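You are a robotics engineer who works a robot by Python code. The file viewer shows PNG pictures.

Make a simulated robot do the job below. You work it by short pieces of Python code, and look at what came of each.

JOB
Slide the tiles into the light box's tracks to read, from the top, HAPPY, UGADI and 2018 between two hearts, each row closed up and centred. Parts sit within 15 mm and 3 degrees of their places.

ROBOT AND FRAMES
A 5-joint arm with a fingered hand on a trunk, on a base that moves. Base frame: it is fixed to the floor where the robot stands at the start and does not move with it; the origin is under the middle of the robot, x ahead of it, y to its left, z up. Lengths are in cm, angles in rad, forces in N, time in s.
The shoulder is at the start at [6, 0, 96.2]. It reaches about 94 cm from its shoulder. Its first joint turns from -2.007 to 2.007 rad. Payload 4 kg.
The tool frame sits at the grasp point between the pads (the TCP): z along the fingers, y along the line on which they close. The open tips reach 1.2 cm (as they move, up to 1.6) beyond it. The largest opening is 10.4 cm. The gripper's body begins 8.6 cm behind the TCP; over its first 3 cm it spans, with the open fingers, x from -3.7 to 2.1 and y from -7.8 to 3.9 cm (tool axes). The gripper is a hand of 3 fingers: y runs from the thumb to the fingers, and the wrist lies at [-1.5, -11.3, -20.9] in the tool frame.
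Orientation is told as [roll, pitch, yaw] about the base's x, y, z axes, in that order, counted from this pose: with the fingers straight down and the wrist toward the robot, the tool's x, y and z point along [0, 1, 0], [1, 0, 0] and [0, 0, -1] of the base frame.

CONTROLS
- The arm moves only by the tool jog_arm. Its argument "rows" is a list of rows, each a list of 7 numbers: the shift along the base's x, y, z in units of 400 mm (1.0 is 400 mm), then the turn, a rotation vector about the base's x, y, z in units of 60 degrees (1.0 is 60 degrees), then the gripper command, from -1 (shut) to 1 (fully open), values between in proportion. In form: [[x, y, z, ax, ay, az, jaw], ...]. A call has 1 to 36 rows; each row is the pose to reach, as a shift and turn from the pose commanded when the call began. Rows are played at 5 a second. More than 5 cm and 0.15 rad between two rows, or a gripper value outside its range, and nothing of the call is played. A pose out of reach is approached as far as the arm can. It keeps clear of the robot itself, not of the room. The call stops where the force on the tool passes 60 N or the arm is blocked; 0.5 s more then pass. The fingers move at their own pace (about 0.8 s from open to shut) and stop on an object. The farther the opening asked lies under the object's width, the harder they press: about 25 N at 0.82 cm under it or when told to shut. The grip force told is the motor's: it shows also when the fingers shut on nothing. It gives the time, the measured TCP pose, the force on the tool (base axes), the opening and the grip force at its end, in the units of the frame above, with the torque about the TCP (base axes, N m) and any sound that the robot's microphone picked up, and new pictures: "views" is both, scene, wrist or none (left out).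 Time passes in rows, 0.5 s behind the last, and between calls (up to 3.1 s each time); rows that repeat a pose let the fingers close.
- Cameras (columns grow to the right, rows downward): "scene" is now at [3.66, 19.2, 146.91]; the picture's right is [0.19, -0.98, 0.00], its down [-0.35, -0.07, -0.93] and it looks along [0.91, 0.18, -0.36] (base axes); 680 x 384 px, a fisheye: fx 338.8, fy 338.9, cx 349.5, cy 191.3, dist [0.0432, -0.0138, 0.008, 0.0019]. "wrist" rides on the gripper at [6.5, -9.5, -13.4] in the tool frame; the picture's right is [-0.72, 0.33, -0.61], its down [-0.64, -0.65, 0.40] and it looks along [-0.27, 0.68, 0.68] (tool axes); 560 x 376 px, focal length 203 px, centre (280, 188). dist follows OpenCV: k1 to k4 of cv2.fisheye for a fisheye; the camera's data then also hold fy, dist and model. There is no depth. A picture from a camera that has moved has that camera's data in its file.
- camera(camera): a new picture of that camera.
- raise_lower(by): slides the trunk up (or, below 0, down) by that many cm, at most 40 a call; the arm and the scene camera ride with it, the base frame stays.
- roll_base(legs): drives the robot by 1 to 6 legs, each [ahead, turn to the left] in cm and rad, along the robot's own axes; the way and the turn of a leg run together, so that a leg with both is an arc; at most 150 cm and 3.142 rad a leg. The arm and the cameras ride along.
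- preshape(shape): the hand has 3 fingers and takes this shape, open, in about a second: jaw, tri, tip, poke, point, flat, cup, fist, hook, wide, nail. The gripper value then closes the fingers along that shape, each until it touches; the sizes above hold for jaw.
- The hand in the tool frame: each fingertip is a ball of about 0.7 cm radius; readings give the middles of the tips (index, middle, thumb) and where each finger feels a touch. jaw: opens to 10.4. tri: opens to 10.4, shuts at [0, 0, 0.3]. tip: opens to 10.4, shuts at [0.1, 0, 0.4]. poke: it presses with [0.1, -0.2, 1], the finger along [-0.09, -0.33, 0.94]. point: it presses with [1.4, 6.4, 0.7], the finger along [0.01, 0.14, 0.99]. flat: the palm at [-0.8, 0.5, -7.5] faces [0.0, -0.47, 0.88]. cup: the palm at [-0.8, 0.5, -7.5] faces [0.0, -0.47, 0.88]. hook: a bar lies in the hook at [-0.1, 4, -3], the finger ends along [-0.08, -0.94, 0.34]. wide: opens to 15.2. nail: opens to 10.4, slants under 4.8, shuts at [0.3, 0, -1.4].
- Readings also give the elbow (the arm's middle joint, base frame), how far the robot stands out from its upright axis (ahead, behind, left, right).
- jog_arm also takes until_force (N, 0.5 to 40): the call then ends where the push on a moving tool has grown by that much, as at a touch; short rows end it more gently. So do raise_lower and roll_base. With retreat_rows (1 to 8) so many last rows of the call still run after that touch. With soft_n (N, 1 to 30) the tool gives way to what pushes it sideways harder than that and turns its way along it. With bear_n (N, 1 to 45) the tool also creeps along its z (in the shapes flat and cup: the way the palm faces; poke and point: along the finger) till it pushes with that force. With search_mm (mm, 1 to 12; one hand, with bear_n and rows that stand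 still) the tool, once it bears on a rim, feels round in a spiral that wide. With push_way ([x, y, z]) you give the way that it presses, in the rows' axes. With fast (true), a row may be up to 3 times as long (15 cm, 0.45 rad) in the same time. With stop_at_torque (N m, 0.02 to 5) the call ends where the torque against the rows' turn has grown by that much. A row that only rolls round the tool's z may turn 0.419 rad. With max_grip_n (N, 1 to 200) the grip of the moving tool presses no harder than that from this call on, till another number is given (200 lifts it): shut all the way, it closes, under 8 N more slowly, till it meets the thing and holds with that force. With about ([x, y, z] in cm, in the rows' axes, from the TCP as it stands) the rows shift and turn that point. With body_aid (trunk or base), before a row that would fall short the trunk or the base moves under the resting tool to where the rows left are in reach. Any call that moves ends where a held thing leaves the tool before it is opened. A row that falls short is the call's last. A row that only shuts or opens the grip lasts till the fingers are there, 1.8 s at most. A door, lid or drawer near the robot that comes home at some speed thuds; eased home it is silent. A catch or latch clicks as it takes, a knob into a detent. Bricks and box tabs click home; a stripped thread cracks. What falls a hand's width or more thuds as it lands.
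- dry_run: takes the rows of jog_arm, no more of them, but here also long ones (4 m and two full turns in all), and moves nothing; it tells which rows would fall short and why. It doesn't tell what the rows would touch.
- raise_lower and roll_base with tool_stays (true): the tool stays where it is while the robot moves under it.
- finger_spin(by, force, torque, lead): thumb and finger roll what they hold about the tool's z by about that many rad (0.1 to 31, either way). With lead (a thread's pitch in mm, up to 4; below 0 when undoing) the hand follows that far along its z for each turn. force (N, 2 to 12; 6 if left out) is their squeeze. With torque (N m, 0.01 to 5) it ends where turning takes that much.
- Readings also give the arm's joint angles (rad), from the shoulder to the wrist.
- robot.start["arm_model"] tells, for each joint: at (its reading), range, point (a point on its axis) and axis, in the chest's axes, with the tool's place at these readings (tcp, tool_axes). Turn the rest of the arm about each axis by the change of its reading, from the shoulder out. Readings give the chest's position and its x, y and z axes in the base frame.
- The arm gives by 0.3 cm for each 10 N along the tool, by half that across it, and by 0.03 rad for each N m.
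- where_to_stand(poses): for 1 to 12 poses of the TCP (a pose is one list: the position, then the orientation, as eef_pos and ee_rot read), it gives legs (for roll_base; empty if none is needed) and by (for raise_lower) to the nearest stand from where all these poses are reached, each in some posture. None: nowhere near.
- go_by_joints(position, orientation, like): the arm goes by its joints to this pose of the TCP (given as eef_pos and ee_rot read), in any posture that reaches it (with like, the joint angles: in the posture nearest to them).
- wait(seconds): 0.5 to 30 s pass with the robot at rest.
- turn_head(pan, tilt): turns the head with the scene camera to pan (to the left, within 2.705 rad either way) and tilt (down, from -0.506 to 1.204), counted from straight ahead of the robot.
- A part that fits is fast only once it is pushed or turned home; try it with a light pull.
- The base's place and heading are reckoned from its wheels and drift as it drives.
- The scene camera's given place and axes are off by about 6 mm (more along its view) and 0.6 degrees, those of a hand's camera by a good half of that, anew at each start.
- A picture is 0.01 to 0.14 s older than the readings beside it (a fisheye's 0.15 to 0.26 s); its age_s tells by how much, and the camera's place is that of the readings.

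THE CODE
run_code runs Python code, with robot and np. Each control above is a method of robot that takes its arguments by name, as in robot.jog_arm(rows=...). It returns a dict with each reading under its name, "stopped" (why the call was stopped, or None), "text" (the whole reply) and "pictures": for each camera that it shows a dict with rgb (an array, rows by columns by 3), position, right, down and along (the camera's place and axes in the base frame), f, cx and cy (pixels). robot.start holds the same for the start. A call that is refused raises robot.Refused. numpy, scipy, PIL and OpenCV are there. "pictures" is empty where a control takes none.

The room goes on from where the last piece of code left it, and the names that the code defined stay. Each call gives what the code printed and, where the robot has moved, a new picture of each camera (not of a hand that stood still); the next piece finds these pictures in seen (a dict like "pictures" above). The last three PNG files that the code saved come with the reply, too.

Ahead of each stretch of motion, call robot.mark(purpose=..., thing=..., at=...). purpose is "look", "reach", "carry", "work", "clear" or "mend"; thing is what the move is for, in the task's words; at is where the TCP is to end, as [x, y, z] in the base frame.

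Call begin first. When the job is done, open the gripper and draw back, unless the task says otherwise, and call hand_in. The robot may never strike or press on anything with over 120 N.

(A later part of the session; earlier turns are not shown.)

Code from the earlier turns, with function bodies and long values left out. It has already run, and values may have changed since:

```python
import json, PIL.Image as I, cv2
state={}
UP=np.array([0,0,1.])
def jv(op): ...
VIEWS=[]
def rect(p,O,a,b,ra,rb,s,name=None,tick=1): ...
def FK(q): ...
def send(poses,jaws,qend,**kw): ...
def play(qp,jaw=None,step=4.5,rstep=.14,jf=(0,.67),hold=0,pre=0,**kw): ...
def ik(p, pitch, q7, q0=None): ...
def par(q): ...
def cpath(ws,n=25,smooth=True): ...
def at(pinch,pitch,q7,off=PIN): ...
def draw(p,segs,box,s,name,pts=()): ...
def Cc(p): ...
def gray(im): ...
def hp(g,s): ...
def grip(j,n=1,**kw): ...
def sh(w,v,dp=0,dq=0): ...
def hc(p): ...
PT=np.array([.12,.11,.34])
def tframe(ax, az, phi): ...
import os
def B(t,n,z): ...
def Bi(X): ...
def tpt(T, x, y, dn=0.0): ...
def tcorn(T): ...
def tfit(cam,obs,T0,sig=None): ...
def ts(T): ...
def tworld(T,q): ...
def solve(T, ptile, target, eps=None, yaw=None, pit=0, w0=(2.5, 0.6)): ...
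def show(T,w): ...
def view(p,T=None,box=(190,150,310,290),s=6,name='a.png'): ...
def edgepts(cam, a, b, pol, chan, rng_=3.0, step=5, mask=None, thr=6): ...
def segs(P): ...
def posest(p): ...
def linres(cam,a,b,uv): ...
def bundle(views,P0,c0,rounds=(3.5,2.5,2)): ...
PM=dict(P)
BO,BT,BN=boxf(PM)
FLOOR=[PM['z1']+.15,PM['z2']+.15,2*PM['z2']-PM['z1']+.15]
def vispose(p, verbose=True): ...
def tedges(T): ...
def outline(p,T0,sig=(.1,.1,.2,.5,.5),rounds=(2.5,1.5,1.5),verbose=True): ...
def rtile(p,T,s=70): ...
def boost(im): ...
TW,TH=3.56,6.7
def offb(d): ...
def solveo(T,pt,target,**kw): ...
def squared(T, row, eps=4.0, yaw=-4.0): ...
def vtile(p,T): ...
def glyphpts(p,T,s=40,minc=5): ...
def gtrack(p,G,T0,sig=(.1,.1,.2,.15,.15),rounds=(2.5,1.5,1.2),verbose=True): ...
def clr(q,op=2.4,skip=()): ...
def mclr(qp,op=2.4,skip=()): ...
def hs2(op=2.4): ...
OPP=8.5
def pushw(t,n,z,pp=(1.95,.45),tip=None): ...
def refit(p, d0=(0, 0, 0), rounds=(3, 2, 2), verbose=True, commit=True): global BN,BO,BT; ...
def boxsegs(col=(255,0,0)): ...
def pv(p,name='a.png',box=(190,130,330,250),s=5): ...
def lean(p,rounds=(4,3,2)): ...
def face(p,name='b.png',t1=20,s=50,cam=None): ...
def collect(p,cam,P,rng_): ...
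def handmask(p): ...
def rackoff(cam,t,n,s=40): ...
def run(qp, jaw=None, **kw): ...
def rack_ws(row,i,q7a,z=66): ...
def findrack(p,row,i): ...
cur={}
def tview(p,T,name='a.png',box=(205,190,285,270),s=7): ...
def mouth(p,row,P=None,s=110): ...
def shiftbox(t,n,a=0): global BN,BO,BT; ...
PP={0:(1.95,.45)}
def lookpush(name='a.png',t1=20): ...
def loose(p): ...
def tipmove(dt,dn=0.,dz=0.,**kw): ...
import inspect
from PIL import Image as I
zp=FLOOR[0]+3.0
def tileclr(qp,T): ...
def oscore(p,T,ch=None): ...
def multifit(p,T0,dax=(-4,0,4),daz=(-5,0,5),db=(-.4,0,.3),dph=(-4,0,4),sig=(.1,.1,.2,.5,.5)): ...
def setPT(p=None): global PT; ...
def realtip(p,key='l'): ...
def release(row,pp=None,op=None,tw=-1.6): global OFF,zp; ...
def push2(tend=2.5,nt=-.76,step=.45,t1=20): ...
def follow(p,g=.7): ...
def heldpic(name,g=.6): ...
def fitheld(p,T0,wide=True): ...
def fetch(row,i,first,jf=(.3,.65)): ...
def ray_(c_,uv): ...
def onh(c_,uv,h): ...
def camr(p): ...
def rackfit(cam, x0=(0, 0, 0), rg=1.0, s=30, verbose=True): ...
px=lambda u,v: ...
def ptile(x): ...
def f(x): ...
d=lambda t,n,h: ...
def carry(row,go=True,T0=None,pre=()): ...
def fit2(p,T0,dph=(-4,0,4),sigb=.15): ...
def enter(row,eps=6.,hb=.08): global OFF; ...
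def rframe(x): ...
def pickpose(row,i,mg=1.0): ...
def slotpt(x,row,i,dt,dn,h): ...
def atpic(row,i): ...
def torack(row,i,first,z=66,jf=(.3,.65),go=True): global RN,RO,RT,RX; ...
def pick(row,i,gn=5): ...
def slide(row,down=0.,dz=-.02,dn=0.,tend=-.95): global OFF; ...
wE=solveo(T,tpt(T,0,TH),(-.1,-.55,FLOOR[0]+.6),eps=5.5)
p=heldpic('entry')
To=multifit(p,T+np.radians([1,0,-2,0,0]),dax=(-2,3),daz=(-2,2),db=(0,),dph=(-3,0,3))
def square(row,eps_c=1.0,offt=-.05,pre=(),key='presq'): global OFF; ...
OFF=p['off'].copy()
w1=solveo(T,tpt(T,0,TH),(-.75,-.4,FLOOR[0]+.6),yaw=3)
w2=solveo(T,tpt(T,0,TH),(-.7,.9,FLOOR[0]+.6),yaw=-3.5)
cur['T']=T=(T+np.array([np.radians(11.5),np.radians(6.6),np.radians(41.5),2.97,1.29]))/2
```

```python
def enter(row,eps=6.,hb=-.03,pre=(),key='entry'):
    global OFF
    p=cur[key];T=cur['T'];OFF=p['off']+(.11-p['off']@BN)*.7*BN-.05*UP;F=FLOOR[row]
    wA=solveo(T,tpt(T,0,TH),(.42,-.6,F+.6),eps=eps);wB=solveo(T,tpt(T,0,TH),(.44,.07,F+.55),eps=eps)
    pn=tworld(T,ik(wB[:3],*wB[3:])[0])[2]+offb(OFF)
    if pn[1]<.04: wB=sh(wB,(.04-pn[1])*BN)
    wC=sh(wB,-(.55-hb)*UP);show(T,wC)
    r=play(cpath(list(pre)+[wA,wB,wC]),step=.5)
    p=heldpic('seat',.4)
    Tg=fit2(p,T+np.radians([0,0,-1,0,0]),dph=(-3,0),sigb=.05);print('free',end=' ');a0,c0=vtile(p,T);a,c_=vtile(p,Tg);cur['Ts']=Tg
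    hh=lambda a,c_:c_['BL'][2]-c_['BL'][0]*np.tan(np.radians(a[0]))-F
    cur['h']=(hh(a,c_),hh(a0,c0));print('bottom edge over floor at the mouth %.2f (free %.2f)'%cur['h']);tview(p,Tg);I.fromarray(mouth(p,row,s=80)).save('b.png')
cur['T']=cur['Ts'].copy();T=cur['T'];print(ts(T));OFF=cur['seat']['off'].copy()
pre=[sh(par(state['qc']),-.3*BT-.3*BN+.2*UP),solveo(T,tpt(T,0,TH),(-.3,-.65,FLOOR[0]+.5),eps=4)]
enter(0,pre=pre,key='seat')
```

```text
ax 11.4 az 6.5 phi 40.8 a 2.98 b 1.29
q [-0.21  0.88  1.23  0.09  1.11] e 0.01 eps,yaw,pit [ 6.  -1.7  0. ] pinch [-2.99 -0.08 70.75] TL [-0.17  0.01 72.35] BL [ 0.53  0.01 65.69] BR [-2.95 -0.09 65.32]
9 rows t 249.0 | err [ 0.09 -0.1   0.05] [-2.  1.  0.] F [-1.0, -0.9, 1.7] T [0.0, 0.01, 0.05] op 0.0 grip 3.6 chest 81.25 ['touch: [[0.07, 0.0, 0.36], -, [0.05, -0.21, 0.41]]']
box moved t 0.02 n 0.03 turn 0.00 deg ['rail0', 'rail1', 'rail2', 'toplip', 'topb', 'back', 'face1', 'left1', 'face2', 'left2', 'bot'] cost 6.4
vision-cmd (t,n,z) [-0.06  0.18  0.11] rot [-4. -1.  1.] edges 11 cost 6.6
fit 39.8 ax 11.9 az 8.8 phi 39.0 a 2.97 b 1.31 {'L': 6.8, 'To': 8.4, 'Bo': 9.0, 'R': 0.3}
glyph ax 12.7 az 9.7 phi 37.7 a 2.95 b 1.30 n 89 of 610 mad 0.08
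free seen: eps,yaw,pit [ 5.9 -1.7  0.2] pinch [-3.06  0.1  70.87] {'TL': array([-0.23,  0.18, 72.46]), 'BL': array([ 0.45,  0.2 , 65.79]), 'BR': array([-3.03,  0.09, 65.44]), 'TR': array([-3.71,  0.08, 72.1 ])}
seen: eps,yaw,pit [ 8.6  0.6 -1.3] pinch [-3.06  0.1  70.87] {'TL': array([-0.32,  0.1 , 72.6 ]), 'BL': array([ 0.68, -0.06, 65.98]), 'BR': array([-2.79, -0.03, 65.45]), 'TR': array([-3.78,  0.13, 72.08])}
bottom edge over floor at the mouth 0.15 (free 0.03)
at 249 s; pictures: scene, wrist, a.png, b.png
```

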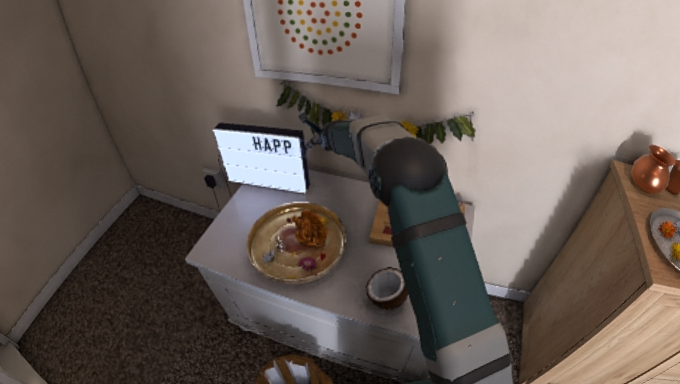

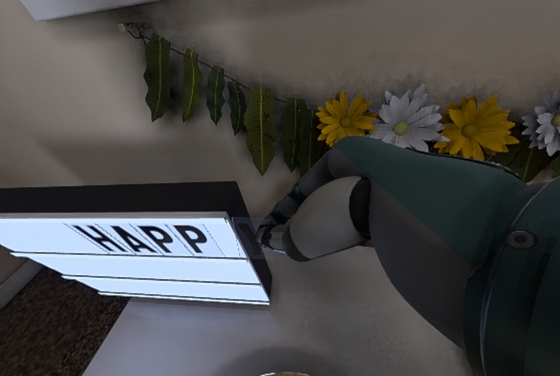

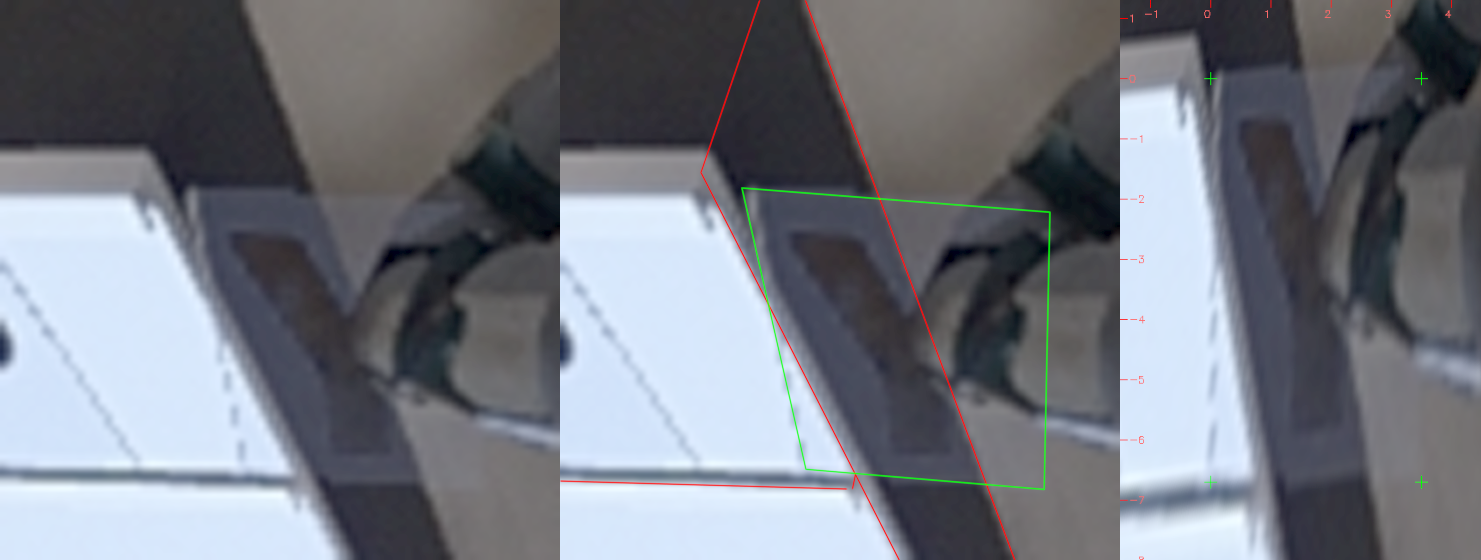

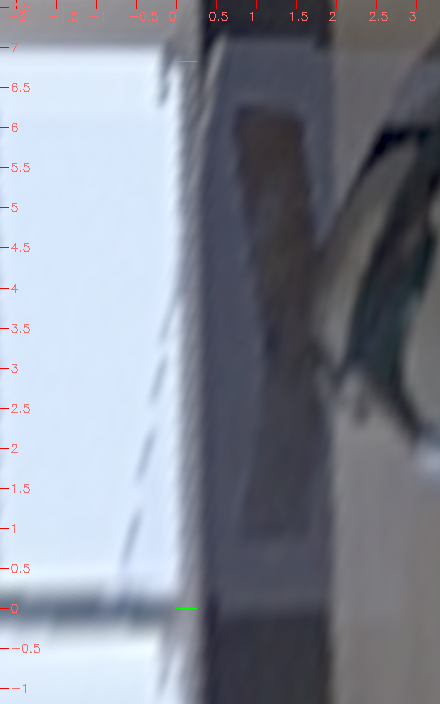

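```python
def slidew(row,t,n,eps,h):
    T=cur['T'];e=np.radians(eps);z=FLOOR[row]+h+(TH-T[4])/np.cos(e)+t*np.tan(e);return solveo(T,PT,(t,n,z),eps=eps)
def tipin(row,h=-.03):
    global OFF
    p=cur['seat'];T=cur['T'];OFF=p['off']+(.13-p['off']@BN)*.5*BN+.03*UP
    t0=(tworld(T,state['qc'])[2]+offb(OFF))[0]
    ws=[slidew(row,t0+.3,.05,3.8,h),slidew(row,-2.25,.02,3.0,h)];show(T,ws[0]);show(T,ws[-1])
    r=play(cpath(ws),step=.25,rstep=.025,until_force=1.3)
    p=heldpic('tipin',.4)
    print('free',end=' ');vtile(p,T);Tg=fit2(p,T+np.radians([0,1,-2,0,0]),dph=(-2,1),sigb=.05);vtile(p,Tg);tview(p,Tg);I.fromarray(mouth(p,row,s=80)).save('b.png')
robot.mark(purpose='carry',thing='tile Y into its track',at=[float(x) for x in B(-.9,-.1,FLOOR[0]+5.5)])
tipin(0)
```

```text
q [-0.22  0.89  1.2   0.14  1.07] e 0.01 eps,yaw,pit [ 3.8 -0.1  0. ] pinch [-2.69 -0.1  70.78] TL [ 0.19 -0.1  72.27] BL [ 0.64 -0.1  65.58] BR [-2.86 -0.1  65.35]
q [-0.22  0.9   1.17  0.16  1.05] e 0.01 eps,yaw,pit [3.  0.8 0. ] pinch [-2.19 -0.13 70.84] TL [ 0.72 -0.17 72.29] BL [ 1.07 -0.17 65.6 ] BR [-2.43 -0.12 65.41]
5 rows t 250.3 | err [-0.46 -0.55 -0.03] [ 16.  -8. -22.] F [-0.1, -0.4, 0.4] T [0.0, 0.03, 0.01] op 0.0 grip 3.9 chest 81.25 ['touch: [[0.09, -0.01, 0.34], -, [0.13, -0.22, 0.39]]', "stopped in row 4: the force on the tool changed by as much as was asked; the commanded pose now lies on the row's line, as far along as the tool got"]
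box moved t -0.07 n -0.09 turn -0.04 deg ['rail0', 'rail1', 'rail2', 'toplip', 'topb', 'back', 'face1', 'left1', 'face2', 'left2', 'bot'] cost 5.8
vision-cmd (t,n,z) [0.03 0.12 0.11] rot [-0. -1. -0.] edges 11 cost 5.9
free seen: eps,yaw,pit [ 4.1 -0.4 -0.1] pinch [-2.85  0.03 70.92] {'TL': array([ 0.03,  0.05, 72.42]), 'BL': array([ 0.51,  0.04, 65.74]), 'BR': array([-2.99,  0.02, 65.49]), 'TR': array([-3.46,  0.02, 72.18])}
fit 44.8 ax 11.6 az 7.2 phi 37.0 a 2.90 b 1.31 {'L': 7.0, 'To': 9.3, 'Bo': 9.5, 'R': 2.0}
glyph ax 11.8 az 7.8 phi 36.1 a 2.95 b 1.31 n 112 of 610 mad 0.15
seen: eps,yaw,pit [ 8.4  0.3 -0.6] pinch [-2.85  0.03 70.92] {'TL': array([-0.15,  0.02, 72.65]), 'BL': array([ 0.84, -0.05, 66.02]), 'BR': array([-2.63, -0.03, 65.51]), 'TR': array([-3.61,  0.04, 72.14])}
at 250 s; pictures: scene, wrist, a.png, b.png
```

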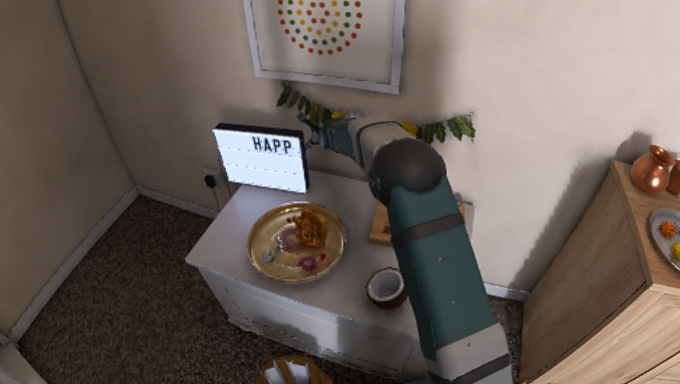

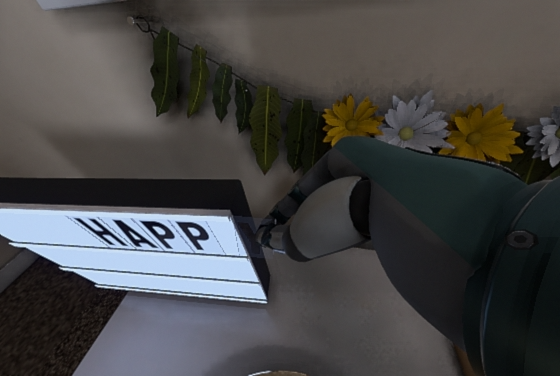

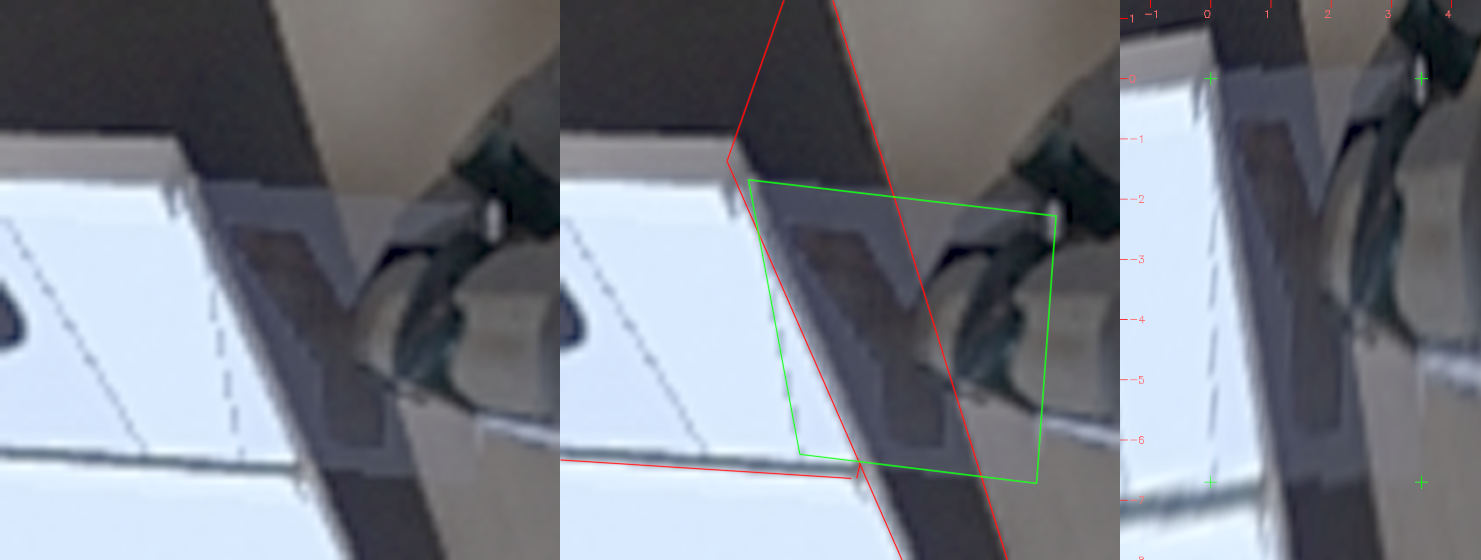

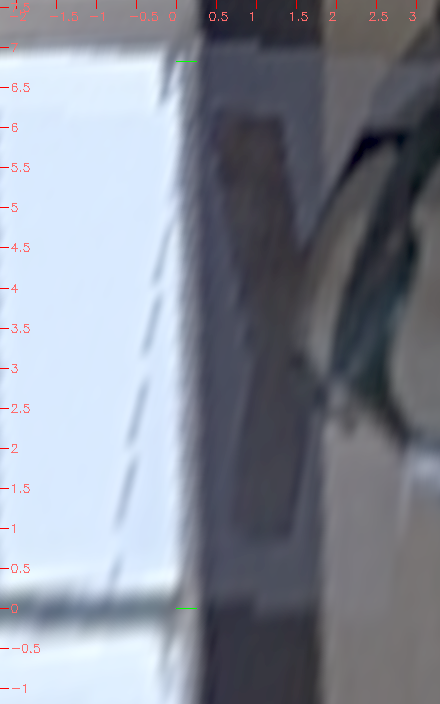

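```python
def wide(p,row,n=-.1,s=70,t1=9):
    F=FLOOR[row];rect(p['cam'],B(0,n,F),-BT,UP,(-t1,3.3),(-1.0,7.6),s,'t.png',.5);im=boost(np.array(I.open('t.png')));os.remove('t.png')
    for z in (0,.93,5.91,6.835):cv2.line(im,(int(1.0*s),int((7.6-z)*s)),(im.shape[1],int((7.6-z)*s)),(0,255,0),1)
    return im
pt=cur['tipin'];print('cam',Bi(pt['cam']['position']))
I.fromarray(wide(pt,0)).save('a.png')
pin_=[v for v in VIEWS if v['name']=='in'];print(len(pin_))
I.fromarray(boost(draw(pt['cam'],[],(218,203,246,225),30,None))).save('b.png')
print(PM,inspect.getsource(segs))
```

```text
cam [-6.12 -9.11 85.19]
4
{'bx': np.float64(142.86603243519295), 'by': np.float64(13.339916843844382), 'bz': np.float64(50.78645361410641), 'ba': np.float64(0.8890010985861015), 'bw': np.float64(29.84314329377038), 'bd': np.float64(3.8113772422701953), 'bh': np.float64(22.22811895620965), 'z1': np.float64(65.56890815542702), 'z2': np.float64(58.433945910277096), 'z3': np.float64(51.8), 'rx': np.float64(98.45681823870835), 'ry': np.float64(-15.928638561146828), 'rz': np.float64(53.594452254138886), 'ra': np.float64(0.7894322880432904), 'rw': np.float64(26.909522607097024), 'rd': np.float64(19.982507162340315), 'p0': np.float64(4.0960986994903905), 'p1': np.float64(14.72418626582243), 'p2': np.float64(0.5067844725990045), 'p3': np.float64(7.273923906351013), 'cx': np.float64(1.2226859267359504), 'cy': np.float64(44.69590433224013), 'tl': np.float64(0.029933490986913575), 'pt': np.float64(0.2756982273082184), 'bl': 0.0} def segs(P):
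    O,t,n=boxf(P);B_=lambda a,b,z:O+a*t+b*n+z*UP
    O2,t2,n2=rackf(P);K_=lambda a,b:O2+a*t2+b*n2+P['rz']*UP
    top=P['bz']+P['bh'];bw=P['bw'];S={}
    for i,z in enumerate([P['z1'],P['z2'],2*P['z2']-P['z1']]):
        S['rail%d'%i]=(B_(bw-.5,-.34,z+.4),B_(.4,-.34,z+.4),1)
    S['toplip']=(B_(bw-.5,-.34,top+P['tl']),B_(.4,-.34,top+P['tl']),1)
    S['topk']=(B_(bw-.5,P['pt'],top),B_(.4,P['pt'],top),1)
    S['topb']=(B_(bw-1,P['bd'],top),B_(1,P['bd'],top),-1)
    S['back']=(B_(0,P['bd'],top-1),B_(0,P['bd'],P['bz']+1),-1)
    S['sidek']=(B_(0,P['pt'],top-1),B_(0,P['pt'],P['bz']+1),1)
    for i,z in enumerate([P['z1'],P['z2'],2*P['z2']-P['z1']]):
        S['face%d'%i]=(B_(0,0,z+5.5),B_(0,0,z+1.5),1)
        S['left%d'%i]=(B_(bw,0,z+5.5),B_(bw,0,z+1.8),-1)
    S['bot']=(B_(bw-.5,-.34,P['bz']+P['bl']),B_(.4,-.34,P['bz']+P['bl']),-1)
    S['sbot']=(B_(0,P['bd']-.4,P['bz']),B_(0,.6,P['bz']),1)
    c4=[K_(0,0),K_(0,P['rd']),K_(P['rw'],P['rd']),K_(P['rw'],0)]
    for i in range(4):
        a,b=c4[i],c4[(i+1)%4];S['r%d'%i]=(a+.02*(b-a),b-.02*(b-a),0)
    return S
at 250 s; pictures: a.png, b.png
```

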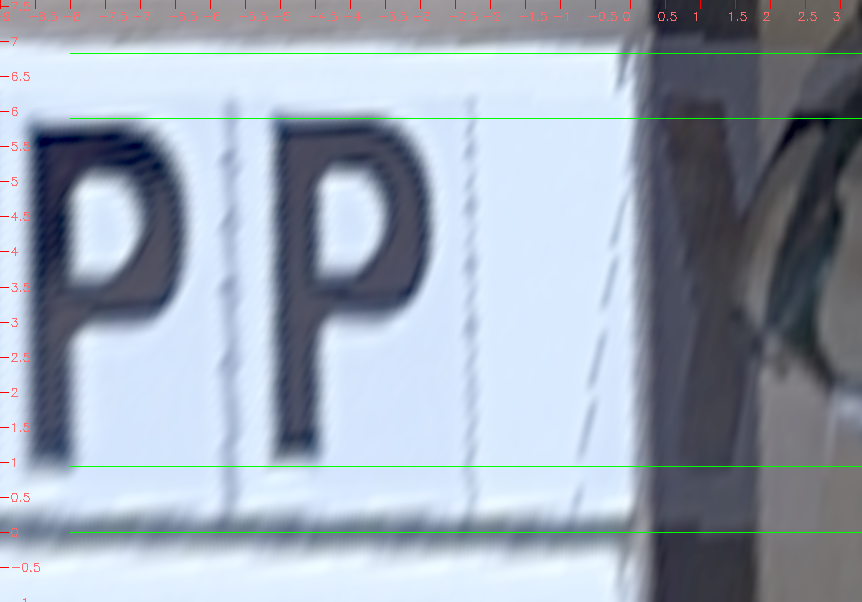

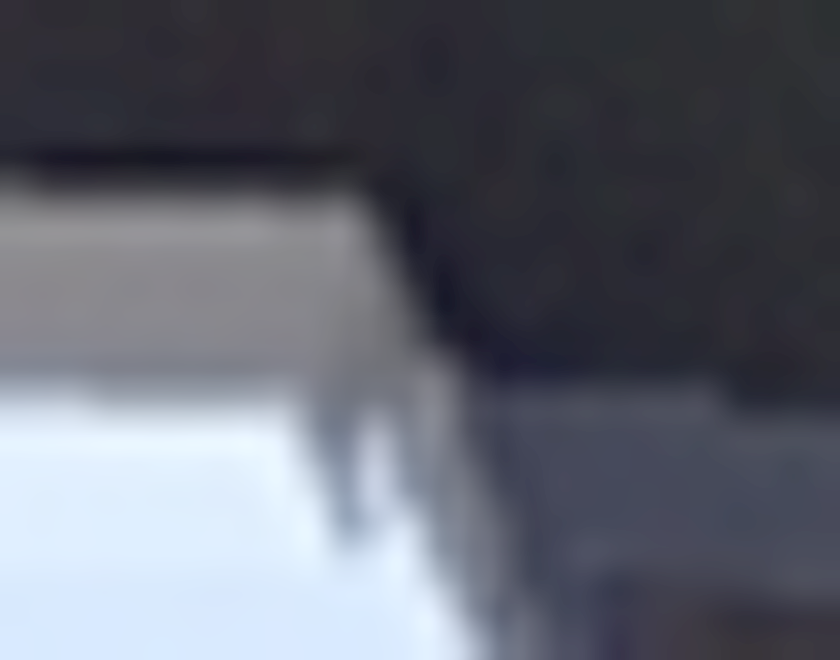

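```python
def tipin(row,h=.02,key='seat',ef=1.5):
    global OFF
    p=cur[key];T=cur['T'];OFF=p['off']+(.13-p['off']@BN)*.5*BN
    t0=(tworld(T,state['qc'])[2]+offb(OFF))[0]
    ws=[slidew(row,max(t0+.1,-2.85),.12,ef+.5,h-.02),slidew(row,-2.2,.1,ef,h)];show(T,ws[0]);show(T,ws[-1])
    r=play(cpath(ws),step=.25,rstep=.03,until_force=2.5)
    p=heldpic('tipin',.4)
    print('free',end=' ');vtile(p,T);Tg=fit2(p,T+np.radians([0,1,-2,0,0]),dph=(-2,1),sigb=.05);vtile(p,Tg);tview(p,Tg);I.fromarray(mouth(p,row,s=80)).save('b.png')
tipin(0,key='tipin')
```

```text
q [-0.22  0.89  1.18  0.17  1.03] e 0.01 eps,yaw,pit [ 2.   1.1 -0. ] pinch [-2.77 -0.   70.92] TL [ 0.16 -0.06 72.32] BL [ 0.39 -0.06 65.62] BR [-3.11  0.01 65.5 ]
q [-0.22  0.9   1.15  0.19  1.02] e 0.01 eps,yaw,pit [1.5 1.8 0. ] pinch [-2.23 -0.02 70.98] TL [ 0.71 -0.11 72.35] BL [ 0.89 -0.11 65.65] BR [-2.61 -0.   65.56]
5 rows t 251.7 | err [ 0.08  0.06 -0.1 ] [-8.  3.  8.] F [-0.7, 0.3, 0.3] T [0.04, 0.01, -0.03] op 0.0 grip 4.0 chest 81.25 ['touch: [[0.08, 0.05, 0.39], -, [0.21, -0.26, 0.3]]']
box moved t -0.01 n -0.04 turn 0.05 deg ['rail0', 'rail1', 'rail2', 'toplip', 'topb', 'back', 'face1', 'left1', 'face2', 'left2', 'bot'] cost 5.2
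vision-cmd (t,n,z) [ 0.14  0.13 -0.01] rot [-9.  2.  9.] edges 11 cost 5.2
free seen: eps,yaw,pit [1.  2.2 0.2] pinch [-2.08  0.13 70.97] {'TL': array([ 0.87,  0.01, 72.32]), 'BL': array([ 0.99,  0.03, 65.62]), 'BR': array([-2.5 ,  0.17, 65.56]), 'TR': array([-2.63,  0.14, 72.25])}
fit 46.9 ax 12.5 az 6.5 phi 39.0 a 2.89 b 1.28 {'L': 12.8, 'To': 7.4, 'Bo': 10.1, 'R': 0.8}
glyph ax 13.3 az 7.6 phi 39.0 a 2.95 b 1.28 n 94 of 610 mad 0.20
seen: eps,yaw,pit [2.8 3.7 0.7] pinch [-2.08  0.13 70.97] {'TL': array([ 0.76, -0.08, 72.39]), 'BL': array([ 1.09,  0.01, 65.7 ]), 'BR': array([-2.39,  0.23, 65.53]), 'TR': array([-2.72,  0.15, 72.22])}
at 252 s; pictures: scene, wrist, a.png, b.png
```

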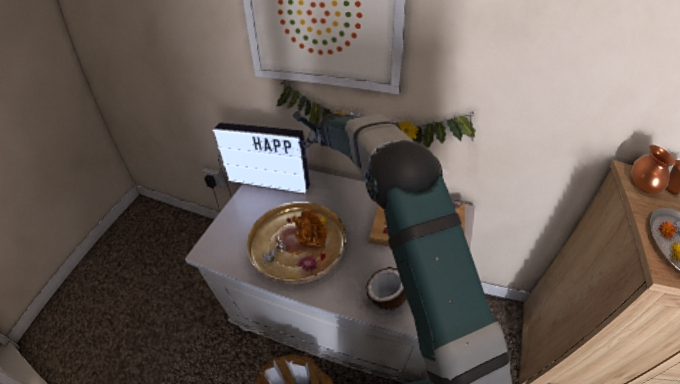

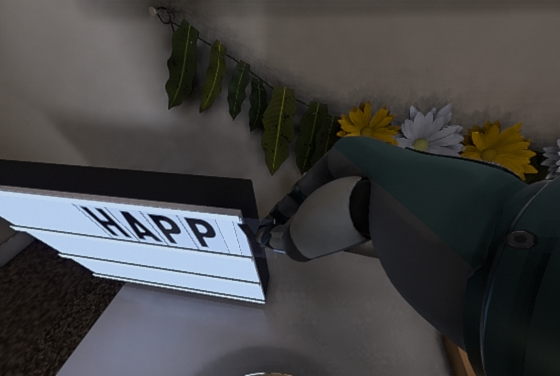

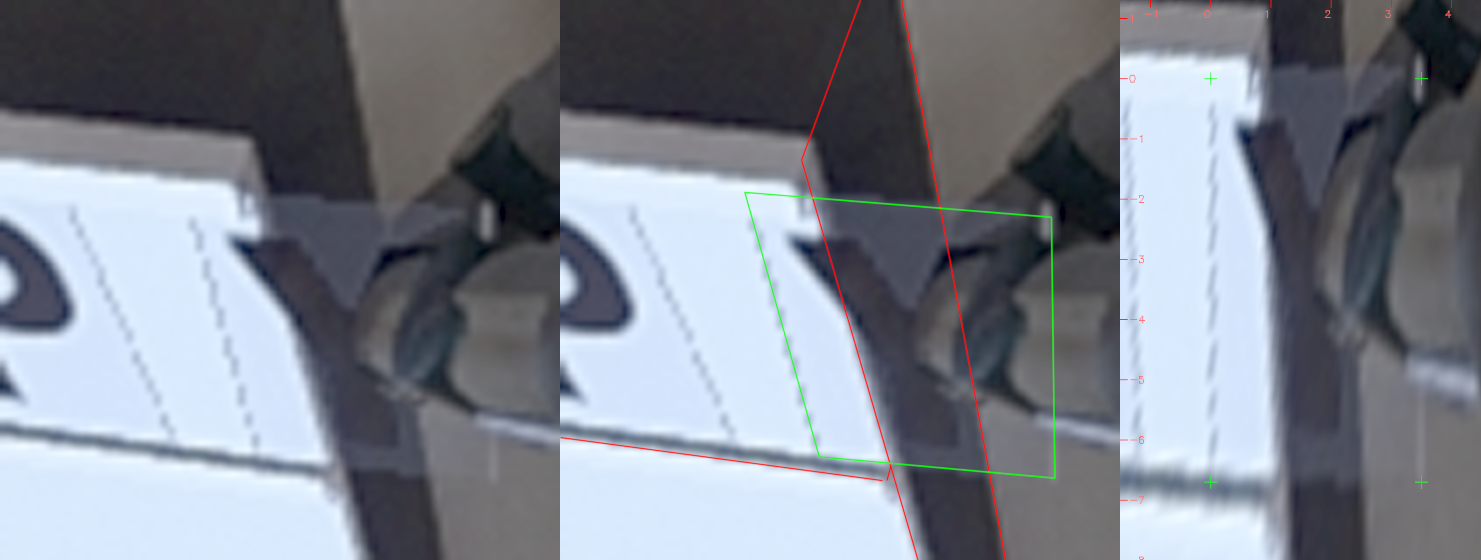

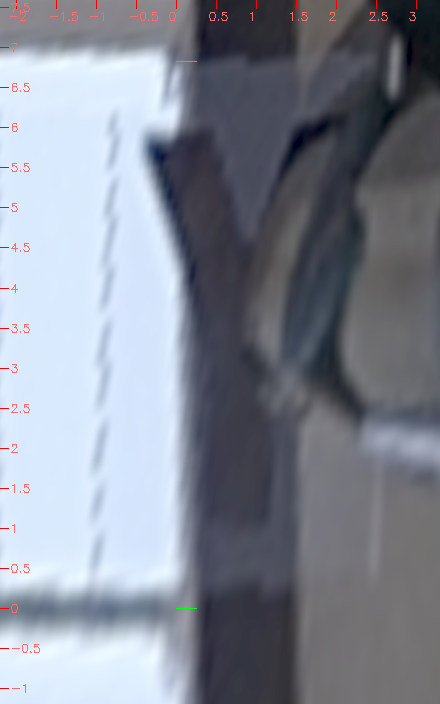

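```python
def slidew(row,t,n,eps,h,pit=0):
    T=cur['T'];e=np.radians(eps);z=FLOOR[row]+h+(TH-T[4])/np.cos(e)+t*np.tan(e);return solveo(T,PT,(t,n,z),eps=eps,pit=pit)
OFF=cur['tipin']['off']*.5+.5*(0*BT+.12*BN+.1*UP)
ws=[slidew(0,-1.6,.04,1.8,-.02),slidew(0,-.95,-.02,2.0,0.)];show(cur['T'],ws[-1])
r=play(cpath(ws),step=.36,rstep=.03,until_force=2.5,hold=1)
p=heldpic('in',.5);vtile(p,cur['T']);tview(p,cur['T']);I.fromarray(mouth(p,0,s=80)).save('b.png')
```

```text
q [-0.24  0.92  1.12  0.2   1.03] e 0.01 eps,yaw,pit [ 2.   2.2 -0. ] pinch [-1.01 -0.14 71.05] TL [ 1.91 -0.25 72.44] BL [ 2.15 -0.25 65.75] BR [-1.35 -0.12 65.63]
6 rows t 253.2 | err [ 0.1 -0.  -0.1] [-4.  3.  5.] F [-0.8, 0.4, 0.7] T [0.01, -0.01, 0.01] op 0.0 grip 4.4 chest 81.25 ['touch: [[0.05, 0.04, 0.45], -, [0.07, -0.18, 0.42]]']
box moved t 0.03 n -0.00 turn 0.01 deg ['rail0', 'rail1', 'rail2', 'toplip', 'topb', 'back', 'left0', 'face1', 'left1', 'face2', 'left2', 'bot'] cost 6.1
vision-cmd (t,n,z) [ 0.09  0.16 -0.06] rot [-5.  2.  5.] edges 12 cost 6.0
seen: eps,yaw,pit [1.7 2.5 0.1] pinch [-0.94  0.02 70.98] {'TL': array([ 1.99, -0.11, 72.37]), 'BL': array([ 2.19, -0.1 , 65.67]), 'BR': array([-1.31,  0.05, 65.56]), 'TR': array([-1.51,  0.04, 72.26])}
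at 253 s; pictures: scene, wrist, a.png, b.png
```

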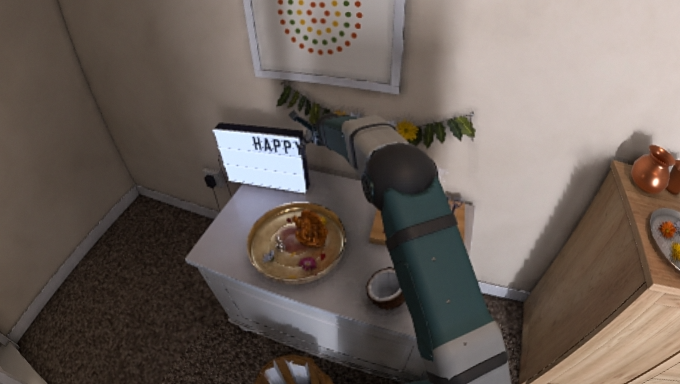

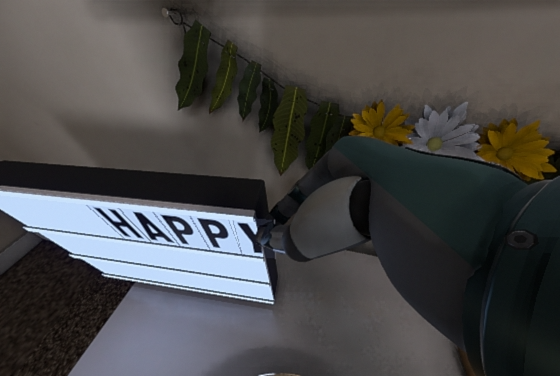

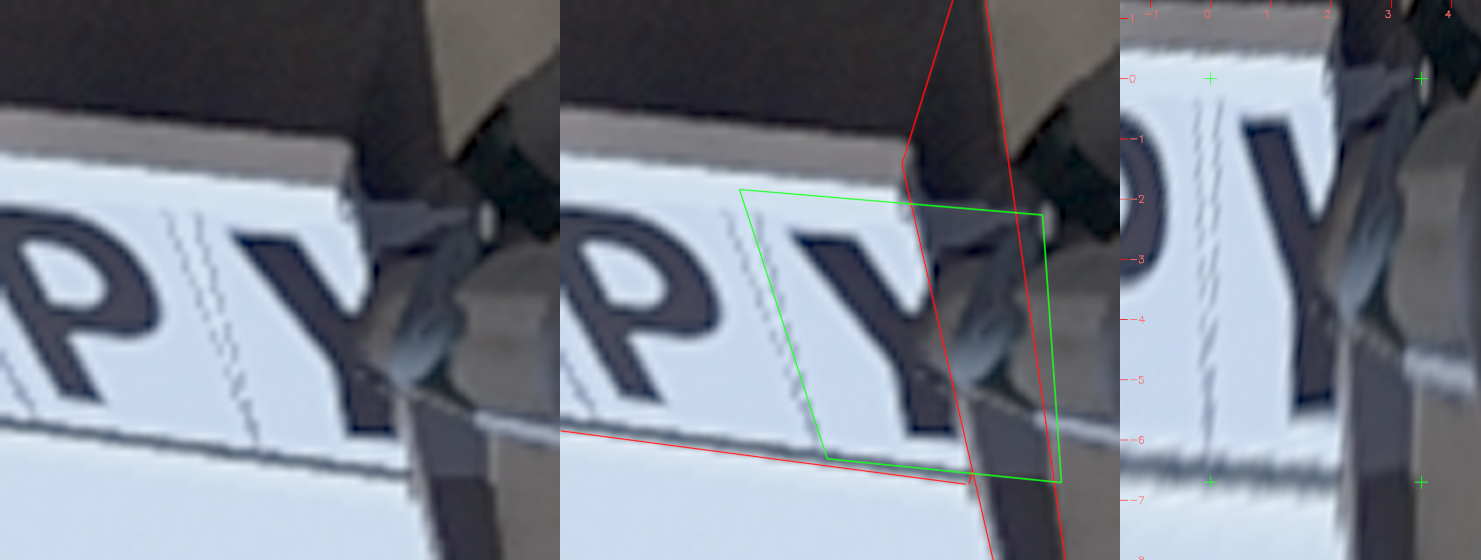

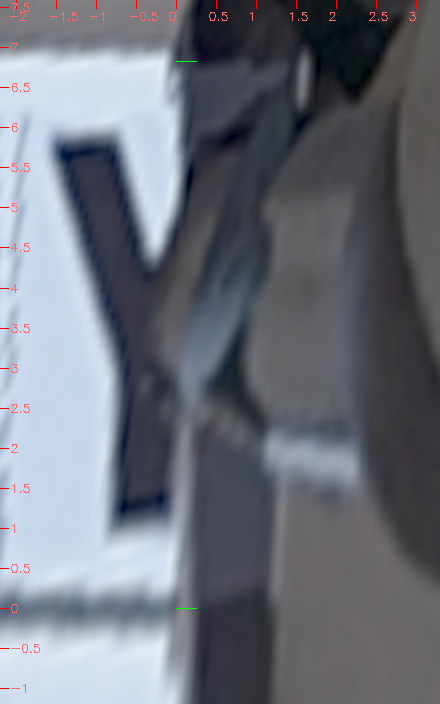

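```python
def release(row,pp=None,op=None,tw=-1.5,back=0.,n1=.28,nend=-.85,tend=-.7):
    global OFF,zp
    setPT();OFF=.05*BN;zp=FLOOR[row]+3.0;w0=par(state['qc']);pp=pp or PP[row];op=op or OPP
    wS=pushw(tw-1.55,n1+.05,zp,pp);w1=sh(w0,-back*BT);wm=sh(w1,-2.0*BT-.2*BN)
    robot.mark(purpose='clear',thing='tile in its track',at=[float(x) for x in wm[:3]])
    q=ik(w1[:3],*w1[3:])[0];k=2 if back else 0;r=send([FK(q)]*(k+1),[-1]*k+[jv(2.8)],q)
    ws=[wm,np.r_[(wm[:3]+wS[:3])/2-1.0*BT,(wm[3:]+wS[3:])/2],wS]
    qp=cpath(ws);print(mclr(qp,op))
    robot.mark(purpose='work',thing='push the tile along its track',at=[float(x) for x in pushw(2.8,-.8,zp,pp)[:3]])
    r=play(qp,jv(op),step=2.2,jf=(.1,.7))
    r=play(cpath([pushw(tw-.6,n1,zp,pp),pushw(-1.05,.02,zp,pp),pushw(-1.35,-.38,zp,pp),pushw(-1.5,nend+.02,zp,pp),pushw(tend,nend,zp,pp)]),step=.45)
    lookpush(t1=26);print('real tip',realtip(cur['push']))
release(0,back=.28)
```

```text
3 rows t 255.1 | err [ 0.21 -0.03 -0.02] [-6.  3.  4.] F [0.3, 0.3, 0.0] T [-0.01, 0.01, 0.01] op 2.79 grip 0.1 chest 81.25 ['mean force: [-0.07, 0.11, -0.07]']
{'box': (2.6, 'i1'), 'wall': (3.0, 'i2'), 'idol': (4.0, 't2'), 'plate': (9.6, 'thumb'), 'table': (12.8, 'thumb'), 'coco': (18.8, 'wr')}
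8 rows t 257.3 | err [ 0.09 -0.14 -0.05] [-10.   5.   5.] F [-1.3, 0.4, 0.0] T [-0.03, 0.01, -0.05] op 8.56 grip 0.0 chest 81.25 []
11 rows t 259.7 | err [ 0.16  0.01 -0.19] [-8.  8.  5.] F [0.4, 0.4, -0.7] T [-0.01, -0.02, -0.02] op 8.56 grip 0.1 chest 81.25 ['touch: [[-0.33, 5.46, 1.01], -, -]']
box moved t -0.06 n 0.09 turn -0.03 deg ['rail0', 'rail1', 'rail2', 'back', 'left0', 'face1', 'left1', 'left2', 'bot'] cost 9.5
vision-cmd (t,n,z) [ 0.1   0.05 -0.04] rot [-7.  6.  6.] edges 9 cost 10.1
tip seen [-0.55 -0.86 68.67] loose fit [-0.54 -0.87 68.67] [0.04 4.97 0.4 ]
real tip [-0.51 -0.83 68.69]
at 260 s; pictures: scene, wrist, a.png
```

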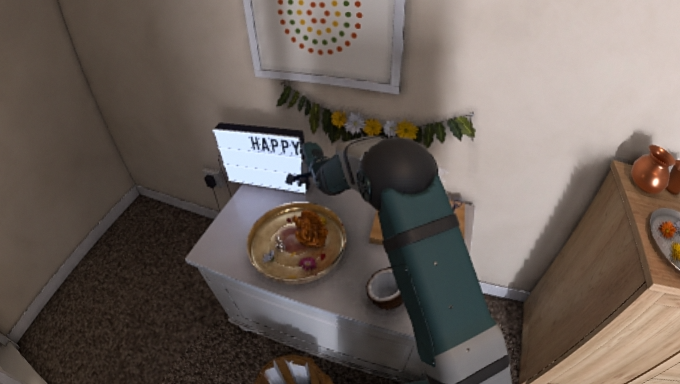

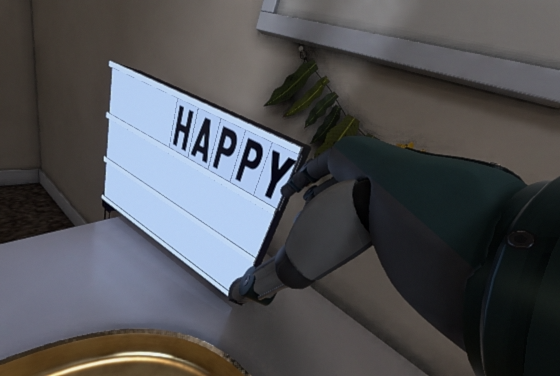

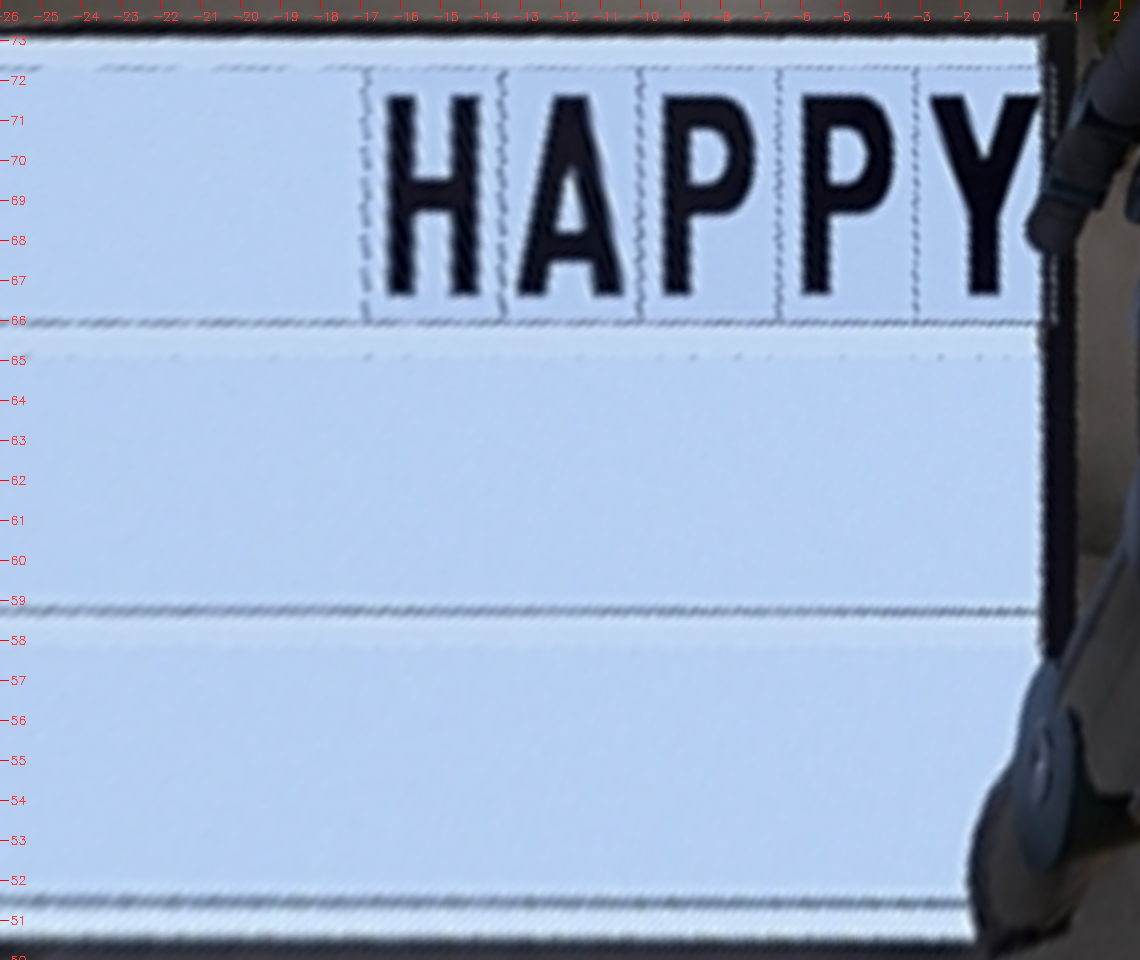

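```python
NAIL=np.array([[-.5,.55,.6],[.47,.55,.6],[-.5,.55,-.3],[.47,.55,-.3],[-.5,.3,.6],[.47,.3,.6]])
def nailgeo(q):
    P_,R=FK(q);M=np.stack([BT,BN,UP]);N=(M@R@NAIL.T).T
    ang=np.linspace(0,2*np.pi,181);pts_=np.r_[N[:,:2],.65*np.c_[np.cos(ang),np.sin(ang)]]
    from scipy.spatial import ConvexHull
    H=pts_[ConvexHull(pts_).vertices];k=np.argmax(H[:,1]);deep=H[k]
    # front boundary: t at depths .1 and .25 short of the deepest point
    def tat(n):
        best=-9
        for a,b in zip(H,np.roll(H,-1,0)):
            if (a[1]-n)*(b[1]-n)<=0 and a[1]!=b[1]:best=max(best,a[0]+(b[0]-a[0])*(n-a[1])/(b[1]-a[1]))
        return best
    return deep,np.degrees(np.arctan2(.1,tat(deep[1]-.1)-deep[0])),H[:,0].max(),N[np.argmax(N[:,1])],(M@R)
follow(cur['push'],.6)
OFF=np.zeros(3)
for pitch in (1.8,1.95,2.1,2.25):
    for q7 in (0.,.2,.45,.6,.75,.9):
        out=[]
        try:
            for t in (-1.,6.2):
                w=pushw(t,-.83,zp,(pitch,q7));q,e=ik(w[:3],*w[3:]);c_=clr(q,8.5,skip=());g=nailgeo(q)
                out.append('e%.2f deep %s ramp %.0f box %s idol %s wall %s'%(e,g[0].round(2),g[1],c_['box'],c_['idol'],c_['wall'][0]))
            print(pitch,q7,' | '.join(out))
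        except Exception as ex:print(pitch,q7,ex)
```

```text
box moved t -0.06 n 0.09 turn -0.03 deg ['rail0', 'rail1', 'rail2', 'back', 'left0', 'face1', 'left1', 'left2', 'bot'] cost 9.5
1.8 0.0 e0.01 deep [0.05 0.95] ramp 35 box (1.4, 'i1') idol (2.3, 't3') wall 11.0 | e0.01 deep [0.12 0.94] ramp 39 box (0.8, 'i1') idol (3.7, 'cam') wall 11.8
1.8 0.2 e0.01 deep [0.03 0.93] ramp 32 box (1.5, 'i1') idol (2.3, 't3') wall 10.9 | e0.01 deep [0.1  0.93] ramp 36 box (0.7, 'i1') idol (4.1, 'p3') wall 11.6
1.8 0.45 e0.01 deep [0.04 0.9 ] ramp 29 box (1.5, 'i1') idol (2.4, 't3') wall 10.7 | e0.01 deep [0.1  0.89] ramp 33 box (0.6, 'i1') idol (3.8, 'p3') wall 11.5
1.8 0.6 e0.01 deep [0.05 0.87] ramp 26 box (1.6, 'i1') idol (2.5, 't3') wall 10.7 | e0.01 deep [0.11 0.86] ramp 30 box (0.5, 'i1') idol (3.7, 'p3') wall 11.4
1.8 0.75 e0.01 deep [0.08 0.83] ramp 23 box (1.6, 'i1') idol (2.7, 't3') wall 10.6 | e0.01 deep [0.13 0.83] ramp 27 box (0.5, 'i1') idol (3.5, 'p3') wall 11.3
1.8 0.9 e0.01 deep [0.11 0.8 ] ramp 19 box (1.7, 'i1') idol (2.9, 't3') wall 10.5 | e0.01 deep [0.16 0.79] ramp 23 box (0.4, 'i1') idol (3.4, 'p3') wall 11.3
1.95 0.0 e0.01 deep [0.04 0.93] ramp 35 box (1.2, 'i1') idol (3.6, 't2') wall 10.8 | e0.01 deep [0.1  0.92] ramp 39 box (0.7, 'i1') idol (6.1, 't3') wall 11.6
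1.95 0.2 e0.01 deep [0.01 0.9 ] ramp 31 box (1.3, 'i1') idol (3.4, 't2') wall 10.7 | e0.01 deep [0.07 0.9 ] ramp 35 box (0.6, 'i1') idol (6.2, 't3') wall 11.5
1.95 0.45 e0.01 deep [0.   0.85] ramp 25 box (1.4, 'i1') idol (3.6, 't2') wall 10.6 | e0.01 deep [0.06 0.85] ramp 29 box (0.5, 'i1') idol (6.4, 't3') wall 11.4
1.95 0.6 e0.01 deep [0.01 0.81] ramp 21 box (1.4, 'i1') idol (4.0, 't2') wall 10.5 | e0.01 deep [0.07 0.81] ramp 25 box (0.4, 'i1') idol (6.6, 't3') wall 11.3
1.95 0.75 e0.01 deep [0.03 0.77] ramp 16 box (1.5, 'i1') idol (4.4, 't2') wall 10.5 | e0.01 deep [0.09 0.77] ramp 20 box (0.3, 'i1') idol (6.5, 'p2') wall 11.2
1.95 0.9 e0.01 deep [0.06 0.73] ramp 10 box (1.6, 'i1') idol (4.8, 't3') wall 10.4 | e0.01 deep [0.11 0.72] ramp 14 box (0.3, 'i1') idol (6.3, 'p2') wall 11.1
2.1 0.0 e0.01 deep [0.01 0.89] ramp 35 box (1.0, 'i1') idol (4.6, 't2') wall 10.4 | e0.01 deep [0.07 0.89] ramp 39 box (0.5, 'i1') idol (7.5, 't2') wall 11.5
2.1 0.2 e0.01 deep [-0.02  0.85] ramp 29 box (1.1, 'i1') idol (4.5, 't2') wall 10.3 | e0.01 deep [0.04 0.85] ramp 33 box (0.4, 'i1') idol (7.7, 't2') wall 11.4
2.1 0.45 e0.01 deep [-0.04  0.79] ramp 21 box (1.2, 'i1') idol (4.8, 't1') wall 10.3 | e0.01 deep [0.02 0.79] ramp 25 box (0.2, 'i2') idol (8.1, 't3') wall 11.2
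2.1 0.6 e0.01 deep [-0.03  0.75] ramp 16 box (1.3, 'i1') idol (5.2, 't2') wall 10.4 | e0.01 deep [0.02 0.75] ramp 20 box (0.2, 'i1') idol (8.4, 't3') wall 11.1
2.1 0.75 e0.01 deep [-0.02  0.7 ] ramp 10 box (1.3, 'i1') idol (5.7, 't2') wall 10.2 | e0.01 deep [0.03 0.7 ] ramp 14 box (0.1, 'i2') idol (8.6, 't3') wall 10.9
2.1 0.9 e0.01 deep [0.   0.65] ramp 8 box (1.4, 'i1') idol (6.2, 't2') wall 10.2 | e0.01 deep [0.   0.65] ramp 8 box (0.1, 'i2') idol (8.7, 'p2') wall 10.8
2.25 0.0 e0.01 deep [-0.02  0.84] ramp 35 box (0.8, 'i2') idol (5.0, 't1') wall 9.9 | e0.01 deep [0.04 0.84] ramp 39 box (0.3, 'i2') idol (8.4, 't1') wall 11.3
2.25 0.2 e0.01 deep [-0.06  0.79] ramp 28 box (0.9, 'i1') idol (4.8, 't1') wall 9.9 | e0.01 deep [-0.01  0.8 ] ramp 32 box (0.0, 'i2') idol (8.7, 't1') wall 11.2
2.25 0.45 e0.01 deep [-0.09  0.72] ramp 18 box (1.0, 'i1') idol (5.1, 't1') wall 9.9 | e0.01 deep [-0.04  0.72] ramp 22 box (-0.1, 'i2') idol (9.4, 't2') wall 10.9
2.25 0.6 e0.01 deep [-0.09  0.67] ramp 11 box (1.1, 'i1') idol (5.6, 't1') wall 9.9 | e0.01 deep [-0.04  0.67] ramp 14 box (-0.1, 'i2') idol (9.9, 't2') wall 10.7
2.25 0.75 e0.01 deep [0.   0.65] ramp 8 box (1.2, 'i1') idol (6.3, 't1') wall 9.8 | e0.01 deep [0.   0.65] ramp 11 box (-0.2, 'i2') idol (10.5, 't2') wall 10.6
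2.25 0.9 e0.01 deep [0.   0.65] ramp 8 box (1.3, 'i1') idol (7.1, 't1') wall 9.7 | e0.01 deep [0.   0.65] ramp 8 box (-0.2, 'i2') idol (10.8, 't3') wall 10.6
at 260 s; pictures: none, as the robot has not moved
```

```python
PP[0]=pp=(1.95,.05);OFF=.04*BN+.03*BT
def reach(pp,t=1.,z=None):
    w=pushw(t,-.85,z or zp,pp);return nailgeo(ik(w[:3],*w[3:])[0])[0][1]-.025
rc=reach(pp);print(rc)
ws=[pushw(-1.0,-.88,zp,(1.95,.27)),pushw(-1.15,-rc,zp,pp),pushw(-.6,-rc,zp,pp)]
qp=cpath(ws);print(mclr(qp,8.5))
r=play(qp,step=1.,rstep=.1);lookpush(t1=26);print('real tip',realtip(cur['push']))
```

```text
0.895621886298087
{'box': (1.1, 'i1'), 'wall': (10.8, 'i1'), 'idol': (3.3, 't2'), 'plate': (8.8, 'thumb'), 'table': (12.0, 'thumb'), 'coco': (19.2, 'wr')}
6 rows t 261.2 | err [-0.01  0.04  0.07] [-12.   6.   3.] F [0.1, -0.4, 0.1] T [0.01, 0.0, 0.0] op 8.57 grip 0.0 chest 81.25 []
box moved t 0.11 n -0.00 turn 0.11 deg ['rail0', 'rail1', 'rail2', 'back', 'left0', 'face1', 'left1', 'face2', 'left2', 'bot'] cost 12.0
vision-cmd (t,n,z) [-0.01  0.03  0.06] rot [-11.   6.   3.] edges 10 cost 12.9
tip seen [-0.59 -0.91 68.76] loose fit [-0.6  -0.93 68.76] [0.04 4.97 0.4 ]
real tip [-0.55 -0.9  68.77]
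at 261 s; pictures: scene, wrist, a.png
```

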